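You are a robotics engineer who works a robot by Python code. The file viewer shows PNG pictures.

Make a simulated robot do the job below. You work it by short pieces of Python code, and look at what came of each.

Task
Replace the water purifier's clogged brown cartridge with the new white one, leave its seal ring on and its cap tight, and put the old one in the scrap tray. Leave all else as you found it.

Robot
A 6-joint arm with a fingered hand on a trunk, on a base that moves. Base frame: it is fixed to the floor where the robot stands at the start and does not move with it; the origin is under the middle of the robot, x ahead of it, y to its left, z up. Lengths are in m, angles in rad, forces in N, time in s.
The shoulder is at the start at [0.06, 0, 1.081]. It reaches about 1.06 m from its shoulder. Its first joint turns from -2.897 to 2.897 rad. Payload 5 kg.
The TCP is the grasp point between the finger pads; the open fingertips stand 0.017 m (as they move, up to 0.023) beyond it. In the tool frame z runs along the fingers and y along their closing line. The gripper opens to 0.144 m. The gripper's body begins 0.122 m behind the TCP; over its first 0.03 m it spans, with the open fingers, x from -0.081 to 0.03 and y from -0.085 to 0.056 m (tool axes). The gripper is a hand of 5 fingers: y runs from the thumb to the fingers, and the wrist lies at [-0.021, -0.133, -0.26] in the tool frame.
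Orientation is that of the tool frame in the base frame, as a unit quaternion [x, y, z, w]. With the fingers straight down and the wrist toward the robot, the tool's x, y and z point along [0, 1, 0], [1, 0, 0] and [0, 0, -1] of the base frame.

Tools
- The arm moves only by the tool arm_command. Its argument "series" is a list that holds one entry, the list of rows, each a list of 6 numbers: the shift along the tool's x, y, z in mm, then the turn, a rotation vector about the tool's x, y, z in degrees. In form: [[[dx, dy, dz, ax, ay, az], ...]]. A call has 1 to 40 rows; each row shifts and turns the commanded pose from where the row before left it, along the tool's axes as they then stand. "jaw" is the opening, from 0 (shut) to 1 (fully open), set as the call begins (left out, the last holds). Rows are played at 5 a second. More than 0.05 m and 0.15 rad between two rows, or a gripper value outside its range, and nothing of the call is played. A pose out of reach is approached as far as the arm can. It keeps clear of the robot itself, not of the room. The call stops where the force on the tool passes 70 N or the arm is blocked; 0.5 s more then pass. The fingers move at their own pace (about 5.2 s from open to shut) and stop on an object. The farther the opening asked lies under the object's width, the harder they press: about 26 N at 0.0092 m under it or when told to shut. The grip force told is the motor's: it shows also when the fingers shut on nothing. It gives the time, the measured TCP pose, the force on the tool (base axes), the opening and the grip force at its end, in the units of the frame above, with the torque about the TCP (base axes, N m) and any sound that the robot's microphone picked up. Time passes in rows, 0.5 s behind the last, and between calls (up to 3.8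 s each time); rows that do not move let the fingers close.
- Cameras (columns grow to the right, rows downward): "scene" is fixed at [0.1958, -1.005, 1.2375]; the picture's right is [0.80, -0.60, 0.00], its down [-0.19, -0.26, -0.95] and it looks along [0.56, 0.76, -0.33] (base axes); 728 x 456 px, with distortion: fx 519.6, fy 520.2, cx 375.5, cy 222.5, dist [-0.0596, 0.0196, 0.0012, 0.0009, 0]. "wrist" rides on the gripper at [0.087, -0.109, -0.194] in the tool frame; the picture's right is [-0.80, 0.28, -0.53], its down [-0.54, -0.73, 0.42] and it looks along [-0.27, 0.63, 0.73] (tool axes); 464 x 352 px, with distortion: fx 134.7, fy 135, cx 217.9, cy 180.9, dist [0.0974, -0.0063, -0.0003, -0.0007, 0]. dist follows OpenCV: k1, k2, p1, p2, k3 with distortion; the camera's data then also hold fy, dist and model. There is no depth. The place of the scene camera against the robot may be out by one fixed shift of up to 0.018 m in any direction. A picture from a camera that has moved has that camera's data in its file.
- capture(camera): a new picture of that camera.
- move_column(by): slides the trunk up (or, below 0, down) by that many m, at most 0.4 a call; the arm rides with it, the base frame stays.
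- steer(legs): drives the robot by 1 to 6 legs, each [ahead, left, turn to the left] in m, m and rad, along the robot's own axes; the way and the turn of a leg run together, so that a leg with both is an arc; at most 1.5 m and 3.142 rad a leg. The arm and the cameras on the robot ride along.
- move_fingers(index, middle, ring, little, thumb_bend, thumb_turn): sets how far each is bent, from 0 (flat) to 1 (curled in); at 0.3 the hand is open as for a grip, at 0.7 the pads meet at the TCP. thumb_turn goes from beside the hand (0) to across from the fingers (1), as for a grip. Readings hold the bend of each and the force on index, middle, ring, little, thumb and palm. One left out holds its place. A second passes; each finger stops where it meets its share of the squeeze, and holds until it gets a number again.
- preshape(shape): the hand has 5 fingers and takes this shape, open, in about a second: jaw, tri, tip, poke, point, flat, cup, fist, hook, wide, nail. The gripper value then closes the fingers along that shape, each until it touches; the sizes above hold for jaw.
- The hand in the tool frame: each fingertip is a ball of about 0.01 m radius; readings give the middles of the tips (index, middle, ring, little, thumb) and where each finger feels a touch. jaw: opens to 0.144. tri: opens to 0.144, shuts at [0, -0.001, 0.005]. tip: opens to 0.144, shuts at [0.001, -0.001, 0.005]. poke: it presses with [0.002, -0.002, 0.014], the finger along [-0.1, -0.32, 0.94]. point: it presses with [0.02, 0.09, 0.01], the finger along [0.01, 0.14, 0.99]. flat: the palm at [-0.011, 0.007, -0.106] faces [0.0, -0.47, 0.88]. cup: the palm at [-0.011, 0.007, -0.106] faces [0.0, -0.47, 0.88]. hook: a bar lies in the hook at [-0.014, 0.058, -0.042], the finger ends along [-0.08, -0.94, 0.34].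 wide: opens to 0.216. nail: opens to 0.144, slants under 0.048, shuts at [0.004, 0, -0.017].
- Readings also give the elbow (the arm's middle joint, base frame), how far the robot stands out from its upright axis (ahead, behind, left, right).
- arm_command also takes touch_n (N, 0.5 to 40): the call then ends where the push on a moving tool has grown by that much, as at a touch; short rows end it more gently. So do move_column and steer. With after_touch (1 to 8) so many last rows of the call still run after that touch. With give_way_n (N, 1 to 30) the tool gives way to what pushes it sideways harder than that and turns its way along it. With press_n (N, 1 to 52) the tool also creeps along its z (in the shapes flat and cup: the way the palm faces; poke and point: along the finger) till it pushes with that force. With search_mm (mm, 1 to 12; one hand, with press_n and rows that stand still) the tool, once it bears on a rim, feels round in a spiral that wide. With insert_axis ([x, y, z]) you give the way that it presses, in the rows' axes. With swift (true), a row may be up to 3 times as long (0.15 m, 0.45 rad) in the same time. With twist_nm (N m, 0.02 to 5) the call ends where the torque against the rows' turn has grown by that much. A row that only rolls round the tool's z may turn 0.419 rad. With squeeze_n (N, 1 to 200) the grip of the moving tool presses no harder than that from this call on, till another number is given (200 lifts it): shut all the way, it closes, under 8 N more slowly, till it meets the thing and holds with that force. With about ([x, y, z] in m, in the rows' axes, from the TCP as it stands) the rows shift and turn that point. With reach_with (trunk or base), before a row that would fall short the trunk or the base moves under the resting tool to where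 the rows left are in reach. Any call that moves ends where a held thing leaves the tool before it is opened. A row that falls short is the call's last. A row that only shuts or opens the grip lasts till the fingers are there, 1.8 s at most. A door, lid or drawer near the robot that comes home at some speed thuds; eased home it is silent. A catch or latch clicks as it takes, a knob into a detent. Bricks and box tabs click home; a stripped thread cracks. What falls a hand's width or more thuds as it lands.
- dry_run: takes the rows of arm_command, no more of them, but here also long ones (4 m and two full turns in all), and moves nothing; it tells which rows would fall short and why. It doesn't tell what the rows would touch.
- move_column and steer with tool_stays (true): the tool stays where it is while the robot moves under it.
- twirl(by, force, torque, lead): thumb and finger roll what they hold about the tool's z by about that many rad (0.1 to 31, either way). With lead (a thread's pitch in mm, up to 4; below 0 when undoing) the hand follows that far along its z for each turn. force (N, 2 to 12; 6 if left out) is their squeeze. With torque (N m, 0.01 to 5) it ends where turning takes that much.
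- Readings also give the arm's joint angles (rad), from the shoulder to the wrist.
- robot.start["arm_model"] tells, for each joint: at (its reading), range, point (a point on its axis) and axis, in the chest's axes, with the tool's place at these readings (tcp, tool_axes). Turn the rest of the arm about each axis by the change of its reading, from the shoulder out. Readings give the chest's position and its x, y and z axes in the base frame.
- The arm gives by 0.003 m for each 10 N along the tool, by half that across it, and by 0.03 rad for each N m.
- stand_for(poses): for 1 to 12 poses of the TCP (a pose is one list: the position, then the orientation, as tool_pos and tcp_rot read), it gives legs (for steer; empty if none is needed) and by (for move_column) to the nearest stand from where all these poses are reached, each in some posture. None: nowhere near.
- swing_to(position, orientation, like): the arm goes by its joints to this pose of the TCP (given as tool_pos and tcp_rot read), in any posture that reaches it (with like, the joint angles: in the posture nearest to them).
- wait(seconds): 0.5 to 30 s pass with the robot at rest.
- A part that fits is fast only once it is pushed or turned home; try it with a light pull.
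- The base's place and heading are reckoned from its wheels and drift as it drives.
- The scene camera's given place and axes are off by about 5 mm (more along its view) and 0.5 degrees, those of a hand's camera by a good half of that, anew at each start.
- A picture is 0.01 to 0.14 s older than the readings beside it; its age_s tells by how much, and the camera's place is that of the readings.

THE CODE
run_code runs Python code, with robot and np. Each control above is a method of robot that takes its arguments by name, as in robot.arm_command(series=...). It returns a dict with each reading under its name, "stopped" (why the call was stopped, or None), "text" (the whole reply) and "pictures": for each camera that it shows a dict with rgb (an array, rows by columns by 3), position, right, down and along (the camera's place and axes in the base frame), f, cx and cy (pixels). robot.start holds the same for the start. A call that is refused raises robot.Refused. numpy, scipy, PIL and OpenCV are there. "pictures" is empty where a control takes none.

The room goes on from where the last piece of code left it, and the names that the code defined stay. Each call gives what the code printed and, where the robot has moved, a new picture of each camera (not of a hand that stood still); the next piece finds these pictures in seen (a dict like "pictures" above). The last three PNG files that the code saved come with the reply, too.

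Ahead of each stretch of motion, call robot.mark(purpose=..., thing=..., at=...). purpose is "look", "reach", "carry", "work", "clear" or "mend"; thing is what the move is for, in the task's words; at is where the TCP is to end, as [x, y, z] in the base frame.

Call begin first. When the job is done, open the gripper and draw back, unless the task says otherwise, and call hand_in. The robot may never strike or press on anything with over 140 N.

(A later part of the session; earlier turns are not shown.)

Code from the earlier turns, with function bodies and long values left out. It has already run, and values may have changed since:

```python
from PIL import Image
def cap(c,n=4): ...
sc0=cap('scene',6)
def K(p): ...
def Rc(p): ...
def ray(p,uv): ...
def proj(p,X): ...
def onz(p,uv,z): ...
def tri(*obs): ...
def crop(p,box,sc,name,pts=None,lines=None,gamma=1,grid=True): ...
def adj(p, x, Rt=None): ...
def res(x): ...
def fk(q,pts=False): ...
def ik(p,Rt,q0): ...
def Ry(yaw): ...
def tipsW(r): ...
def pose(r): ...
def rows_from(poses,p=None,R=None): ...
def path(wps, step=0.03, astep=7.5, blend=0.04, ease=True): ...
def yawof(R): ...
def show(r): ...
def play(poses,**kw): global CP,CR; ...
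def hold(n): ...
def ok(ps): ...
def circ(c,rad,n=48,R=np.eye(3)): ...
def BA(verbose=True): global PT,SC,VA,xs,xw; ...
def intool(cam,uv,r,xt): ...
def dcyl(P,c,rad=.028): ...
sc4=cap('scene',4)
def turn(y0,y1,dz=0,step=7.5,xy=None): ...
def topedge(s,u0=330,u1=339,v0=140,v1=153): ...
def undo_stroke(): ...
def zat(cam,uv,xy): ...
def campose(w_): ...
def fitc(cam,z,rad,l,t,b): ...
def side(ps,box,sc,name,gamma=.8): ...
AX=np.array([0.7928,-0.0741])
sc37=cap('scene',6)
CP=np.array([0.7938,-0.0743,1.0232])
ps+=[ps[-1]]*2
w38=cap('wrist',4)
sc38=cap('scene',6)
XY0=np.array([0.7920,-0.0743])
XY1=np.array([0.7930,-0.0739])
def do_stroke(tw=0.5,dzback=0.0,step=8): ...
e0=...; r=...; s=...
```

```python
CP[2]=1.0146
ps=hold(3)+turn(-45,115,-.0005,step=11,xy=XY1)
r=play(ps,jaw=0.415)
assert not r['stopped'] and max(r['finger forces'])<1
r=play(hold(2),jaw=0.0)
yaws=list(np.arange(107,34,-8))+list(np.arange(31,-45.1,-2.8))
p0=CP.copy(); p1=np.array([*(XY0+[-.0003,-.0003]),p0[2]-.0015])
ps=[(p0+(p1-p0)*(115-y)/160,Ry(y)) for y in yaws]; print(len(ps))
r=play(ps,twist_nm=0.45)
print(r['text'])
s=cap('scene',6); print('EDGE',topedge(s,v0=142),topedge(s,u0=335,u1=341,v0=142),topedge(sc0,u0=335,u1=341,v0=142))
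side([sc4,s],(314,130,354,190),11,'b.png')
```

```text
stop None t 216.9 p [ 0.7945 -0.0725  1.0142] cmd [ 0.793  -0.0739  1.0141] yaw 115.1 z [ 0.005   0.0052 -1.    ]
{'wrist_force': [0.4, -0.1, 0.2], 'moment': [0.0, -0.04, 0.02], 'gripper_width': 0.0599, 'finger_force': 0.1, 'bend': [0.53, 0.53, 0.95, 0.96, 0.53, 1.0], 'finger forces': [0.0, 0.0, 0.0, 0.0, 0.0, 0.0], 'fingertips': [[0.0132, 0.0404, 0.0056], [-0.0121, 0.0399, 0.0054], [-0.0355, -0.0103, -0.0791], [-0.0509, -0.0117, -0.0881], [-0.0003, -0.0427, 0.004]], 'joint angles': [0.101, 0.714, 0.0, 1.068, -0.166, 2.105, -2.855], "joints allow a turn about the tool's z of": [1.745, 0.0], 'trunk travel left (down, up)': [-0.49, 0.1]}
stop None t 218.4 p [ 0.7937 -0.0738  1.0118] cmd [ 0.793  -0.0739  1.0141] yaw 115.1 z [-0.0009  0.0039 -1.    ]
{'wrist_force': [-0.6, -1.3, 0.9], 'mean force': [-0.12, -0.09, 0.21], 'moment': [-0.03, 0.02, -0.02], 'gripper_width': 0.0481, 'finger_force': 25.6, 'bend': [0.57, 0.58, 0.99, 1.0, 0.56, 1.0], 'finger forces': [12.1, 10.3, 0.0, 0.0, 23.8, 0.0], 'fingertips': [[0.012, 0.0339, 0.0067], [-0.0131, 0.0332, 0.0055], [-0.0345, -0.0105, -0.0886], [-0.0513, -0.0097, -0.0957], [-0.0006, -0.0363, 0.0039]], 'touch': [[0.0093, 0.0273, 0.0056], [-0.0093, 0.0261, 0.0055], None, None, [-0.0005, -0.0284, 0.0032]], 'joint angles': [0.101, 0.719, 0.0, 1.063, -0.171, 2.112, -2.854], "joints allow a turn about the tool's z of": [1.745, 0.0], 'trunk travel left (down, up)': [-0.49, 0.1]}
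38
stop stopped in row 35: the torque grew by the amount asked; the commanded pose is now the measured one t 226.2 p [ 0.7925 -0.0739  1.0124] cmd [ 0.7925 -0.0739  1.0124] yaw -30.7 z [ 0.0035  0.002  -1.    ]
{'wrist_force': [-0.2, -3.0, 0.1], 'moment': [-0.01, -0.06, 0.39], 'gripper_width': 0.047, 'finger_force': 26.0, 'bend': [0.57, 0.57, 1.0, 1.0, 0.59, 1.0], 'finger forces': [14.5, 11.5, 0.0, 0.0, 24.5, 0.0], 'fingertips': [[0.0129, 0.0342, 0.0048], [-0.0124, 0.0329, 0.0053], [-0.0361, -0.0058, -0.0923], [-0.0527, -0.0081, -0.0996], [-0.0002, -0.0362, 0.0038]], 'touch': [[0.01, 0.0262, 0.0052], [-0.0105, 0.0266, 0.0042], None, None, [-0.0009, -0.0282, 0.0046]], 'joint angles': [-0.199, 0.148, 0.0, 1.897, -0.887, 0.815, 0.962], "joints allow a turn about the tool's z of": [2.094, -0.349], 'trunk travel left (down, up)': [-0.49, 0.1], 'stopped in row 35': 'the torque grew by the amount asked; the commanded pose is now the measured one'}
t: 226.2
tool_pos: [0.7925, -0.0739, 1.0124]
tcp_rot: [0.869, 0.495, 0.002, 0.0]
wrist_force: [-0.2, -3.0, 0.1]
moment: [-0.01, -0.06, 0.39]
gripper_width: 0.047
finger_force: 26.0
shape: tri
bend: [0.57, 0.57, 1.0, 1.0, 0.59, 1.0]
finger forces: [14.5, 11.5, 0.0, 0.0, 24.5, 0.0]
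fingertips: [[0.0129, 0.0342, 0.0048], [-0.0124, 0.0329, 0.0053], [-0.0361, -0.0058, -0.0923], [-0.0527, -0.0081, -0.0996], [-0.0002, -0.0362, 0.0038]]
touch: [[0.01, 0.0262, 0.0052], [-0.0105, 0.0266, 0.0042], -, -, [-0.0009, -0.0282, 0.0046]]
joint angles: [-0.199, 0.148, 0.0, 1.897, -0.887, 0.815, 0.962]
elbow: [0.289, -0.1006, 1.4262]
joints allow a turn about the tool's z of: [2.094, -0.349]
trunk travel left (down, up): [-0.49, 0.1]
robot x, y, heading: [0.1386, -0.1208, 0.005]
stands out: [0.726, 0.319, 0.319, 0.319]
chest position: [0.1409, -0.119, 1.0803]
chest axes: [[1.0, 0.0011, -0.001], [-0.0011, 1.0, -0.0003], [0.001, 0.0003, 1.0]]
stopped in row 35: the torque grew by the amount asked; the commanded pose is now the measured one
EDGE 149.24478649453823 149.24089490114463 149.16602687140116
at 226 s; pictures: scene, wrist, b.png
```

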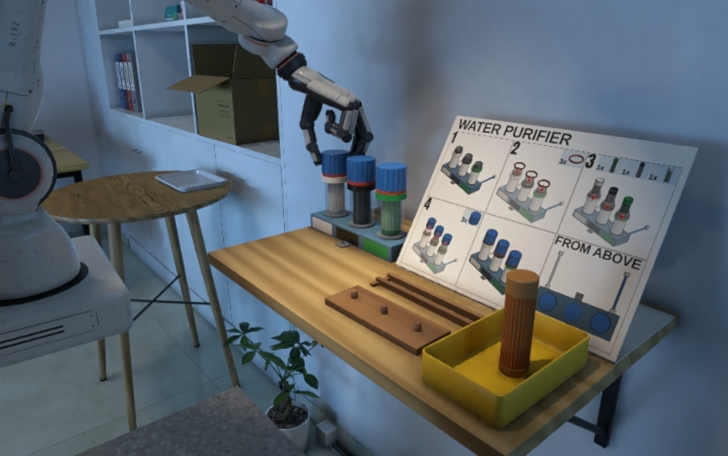

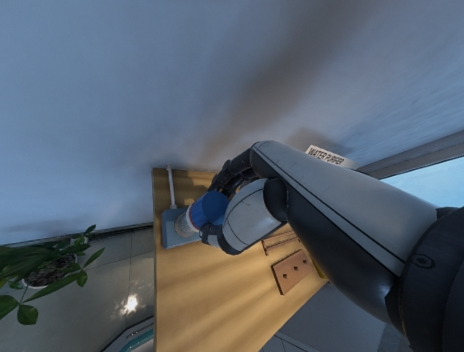

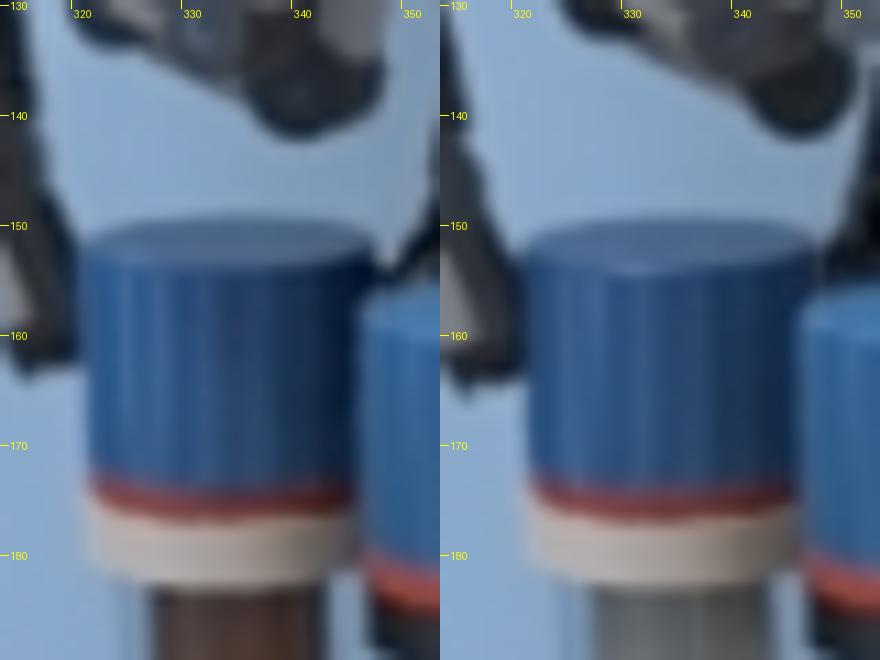

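```python
CR=Ry(-30.7)
ps=[(CP.copy(),Ry(-30.7-1.0*i)) for i in range(1,11)]
r=play(ps,twist_nm=0.2)
s=cap('scene',6); print('EDGE',topedge(s,v0=142))
```

```text
stop stopped in row 4: the torque grew by the amount asked; the commanded pose is now the measured one t 227.6 p [ 0.7924 -0.0739  1.0124] cmd [ 0.7924 -0.0739  1.0124] yaw -32.4 z [ 0.0035  0.0019 -1.    ]
{'wrist_force': [-0.2, -2.8, -0.3], 'moment': [0.01, -0.04, 0.67], 'gripper_width': 0.0472, 'finger_force': 26.2, 'bend': [0.57, 0.57, 1.0, 1.0, 0.59, 1.0], 'finger forces': [16.6, 11.6, 0.0, 0.0, 23.8, 0.0], 'fingertips': [[0.0122, 0.0336, 0.0046], [-0.0134, 0.0339, 0.0053], [-0.0361, -0.0058, -0.0923], [-0.0527, -0.0081, -0.0996], [-0.0002, -0.0362, 0.0038]], 'touch': [[0.0085, 0.028, 0.0053], [-0.0101, 0.0273, 0.0051], None, None, [-0.0014, -0.029, 0.004]], 'joint angles': [-0.206, 0.154, 0.0, 1.89, -0.909, 0.84, 0.997], "joints allow a turn about the tool's z of": [1.92, -0.524], 'trunk travel left (down, up)': [-0.49, 0.1], 'stopped in row 4': 'the torque grew by the amount asked; the commanded pose is now the measured one'}
EDGE 149.2467490247074
at 228 s; pictures: scene, wrist
```

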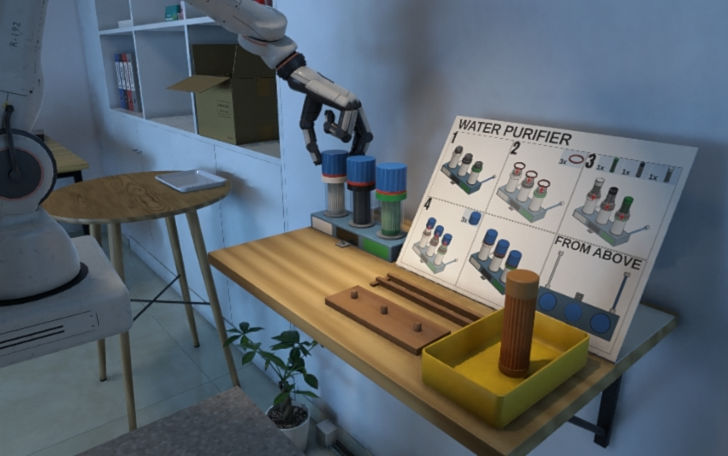

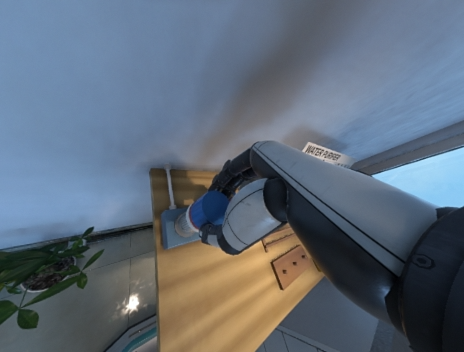

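```python
CR=Ry(-32.4)
robot.mark(purpose='clear',thing="the purifier's cap",at=[0.66,-0.10,1.15])
ps=hold(3)+path([([*CP[:2],1.09],CR),([0.66,-0.10,1.15],CR)],step=.025,blend=.03)
if ok(ps): r=play(ps,jaw=1.0)
sE=cap('scene',6); print('EDGE',topedge(sE,v0=142),topedge(sc0,v0=142))
side([sc0,sE],(305,140,415,270),6,'a.png')
side([sc0,sE],(310,225,600,440),2.4,'b.png')
d=np.abs(sE['rgb']/sE['rgb'].mean()-sc0['rgb']/sc0['rgb'].mean()).mean(2)*400
Image.fromarray(np.clip(d,0,255).astype(np.uint8)).save('c.png')
```

```text
14 every row is in reach
stop None t 233.3 p [ 0.6593 -0.0994  1.149 ] cmd [ 0.66 -0.1   1.15] yaw -33.5 z [ 0.0053  0.0028 -1.    ]
{'wrist_force': [-0.1, 0.0, -0.6], 'moment': [-0.03, 0.01, 0.02], 'gripper_width': 0.1402, 'finger_force': 0.0, 'bend': [0.3, 0.3, 0.95, 0.96, 0.26, 0.97], 'finger forces': [0.0, 0.0, 0.0, 0.1, 0.0, 0.0], 'fingertips': [[0.0114, 0.0811, 0.0048], [-0.0118, 0.0827, 0.0063], [-0.035, -0.0104, -0.0783], [-0.0524, -0.0118, -0.0888], [-0.0001, -0.0827, 0.0021]], 'joint angles': [-0.222, -0.305, 0.0, 2.023, -0.864, 1.187, 0.681], "joints allow a turn about the tool's z of": [1.92, -2.618], 'trunk travel left (down, up)': [-0.49, 0.1]}
EDGE 149.15874363327674 149.18052256532067
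at 233 s; pictures: scene, wrist, a.png, b.png, c.png
```

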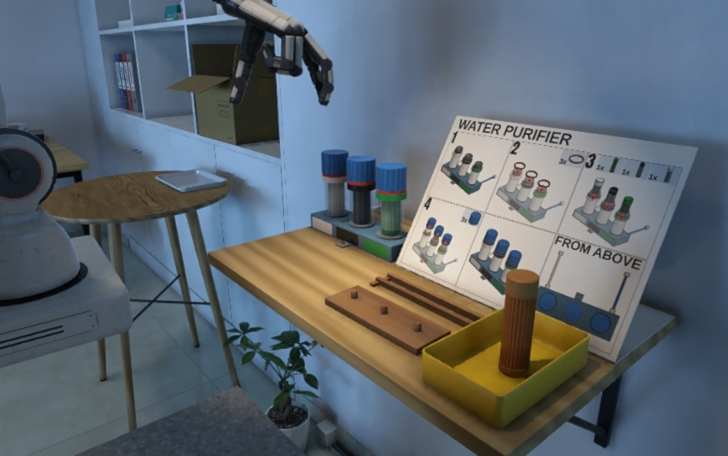

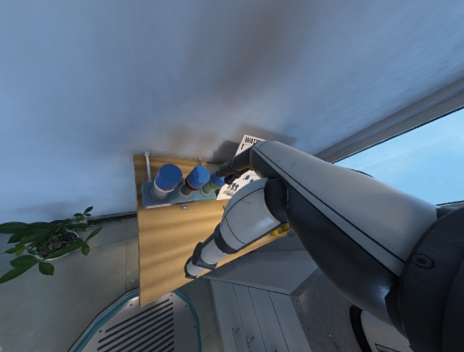

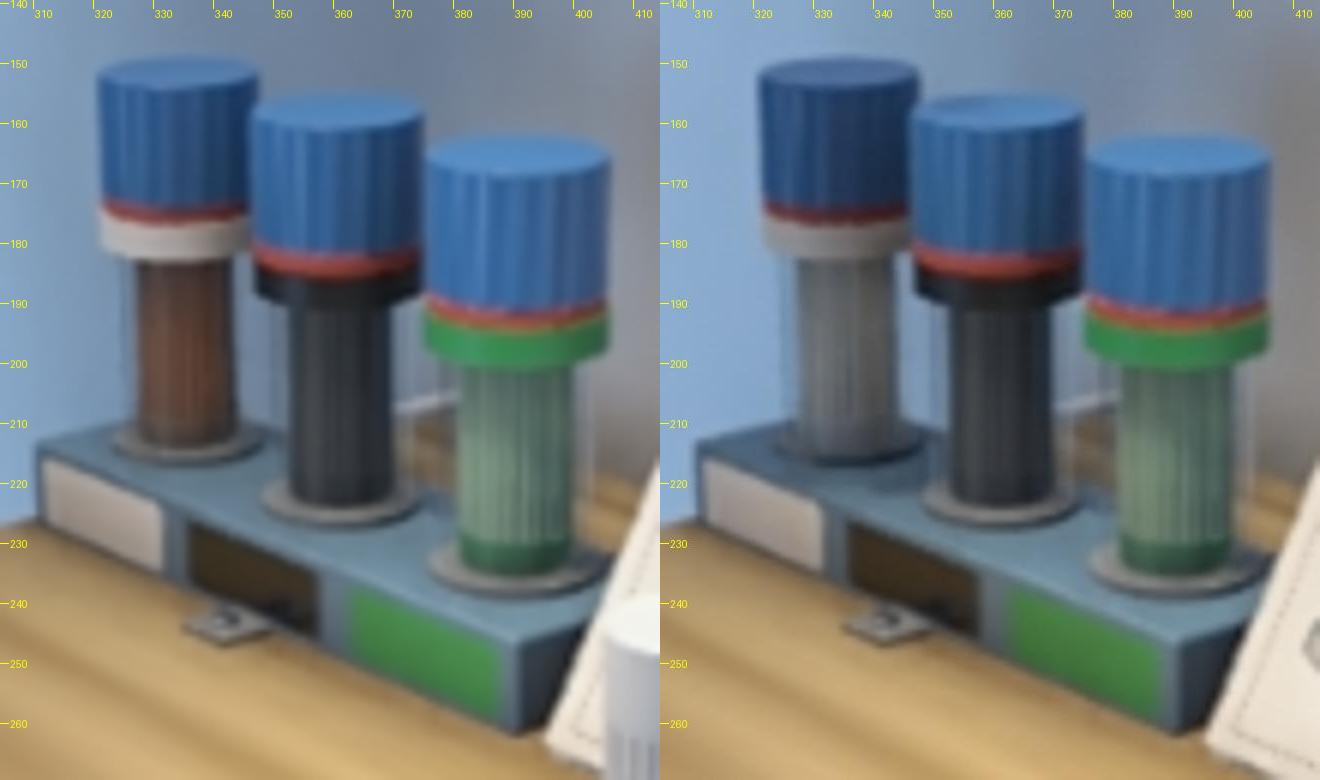

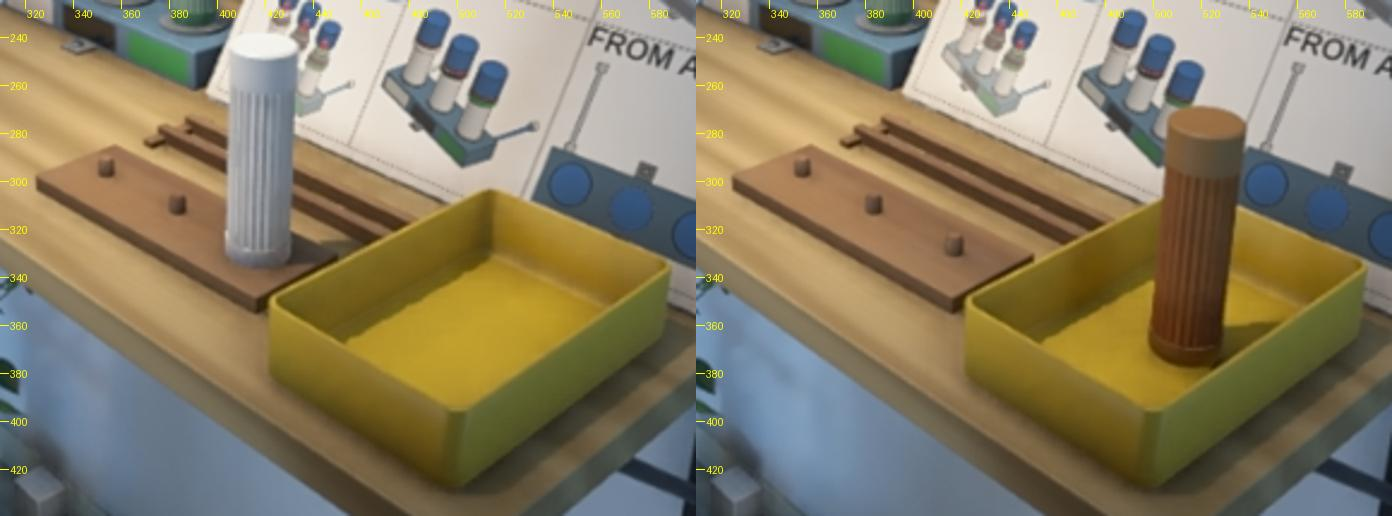

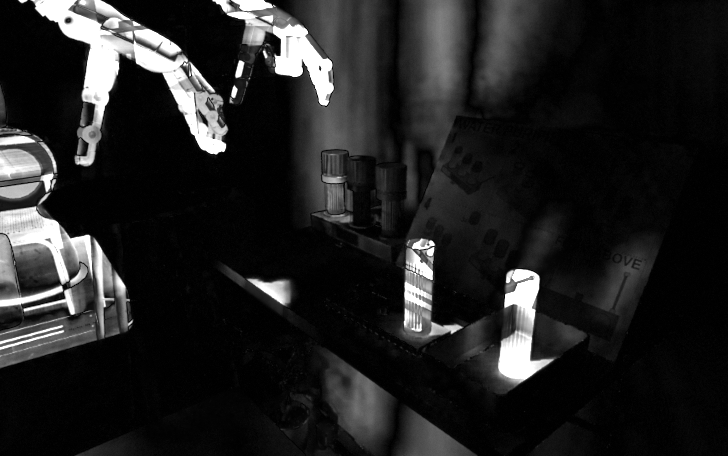

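Request:
hand_in()

```text
Handed in.
```

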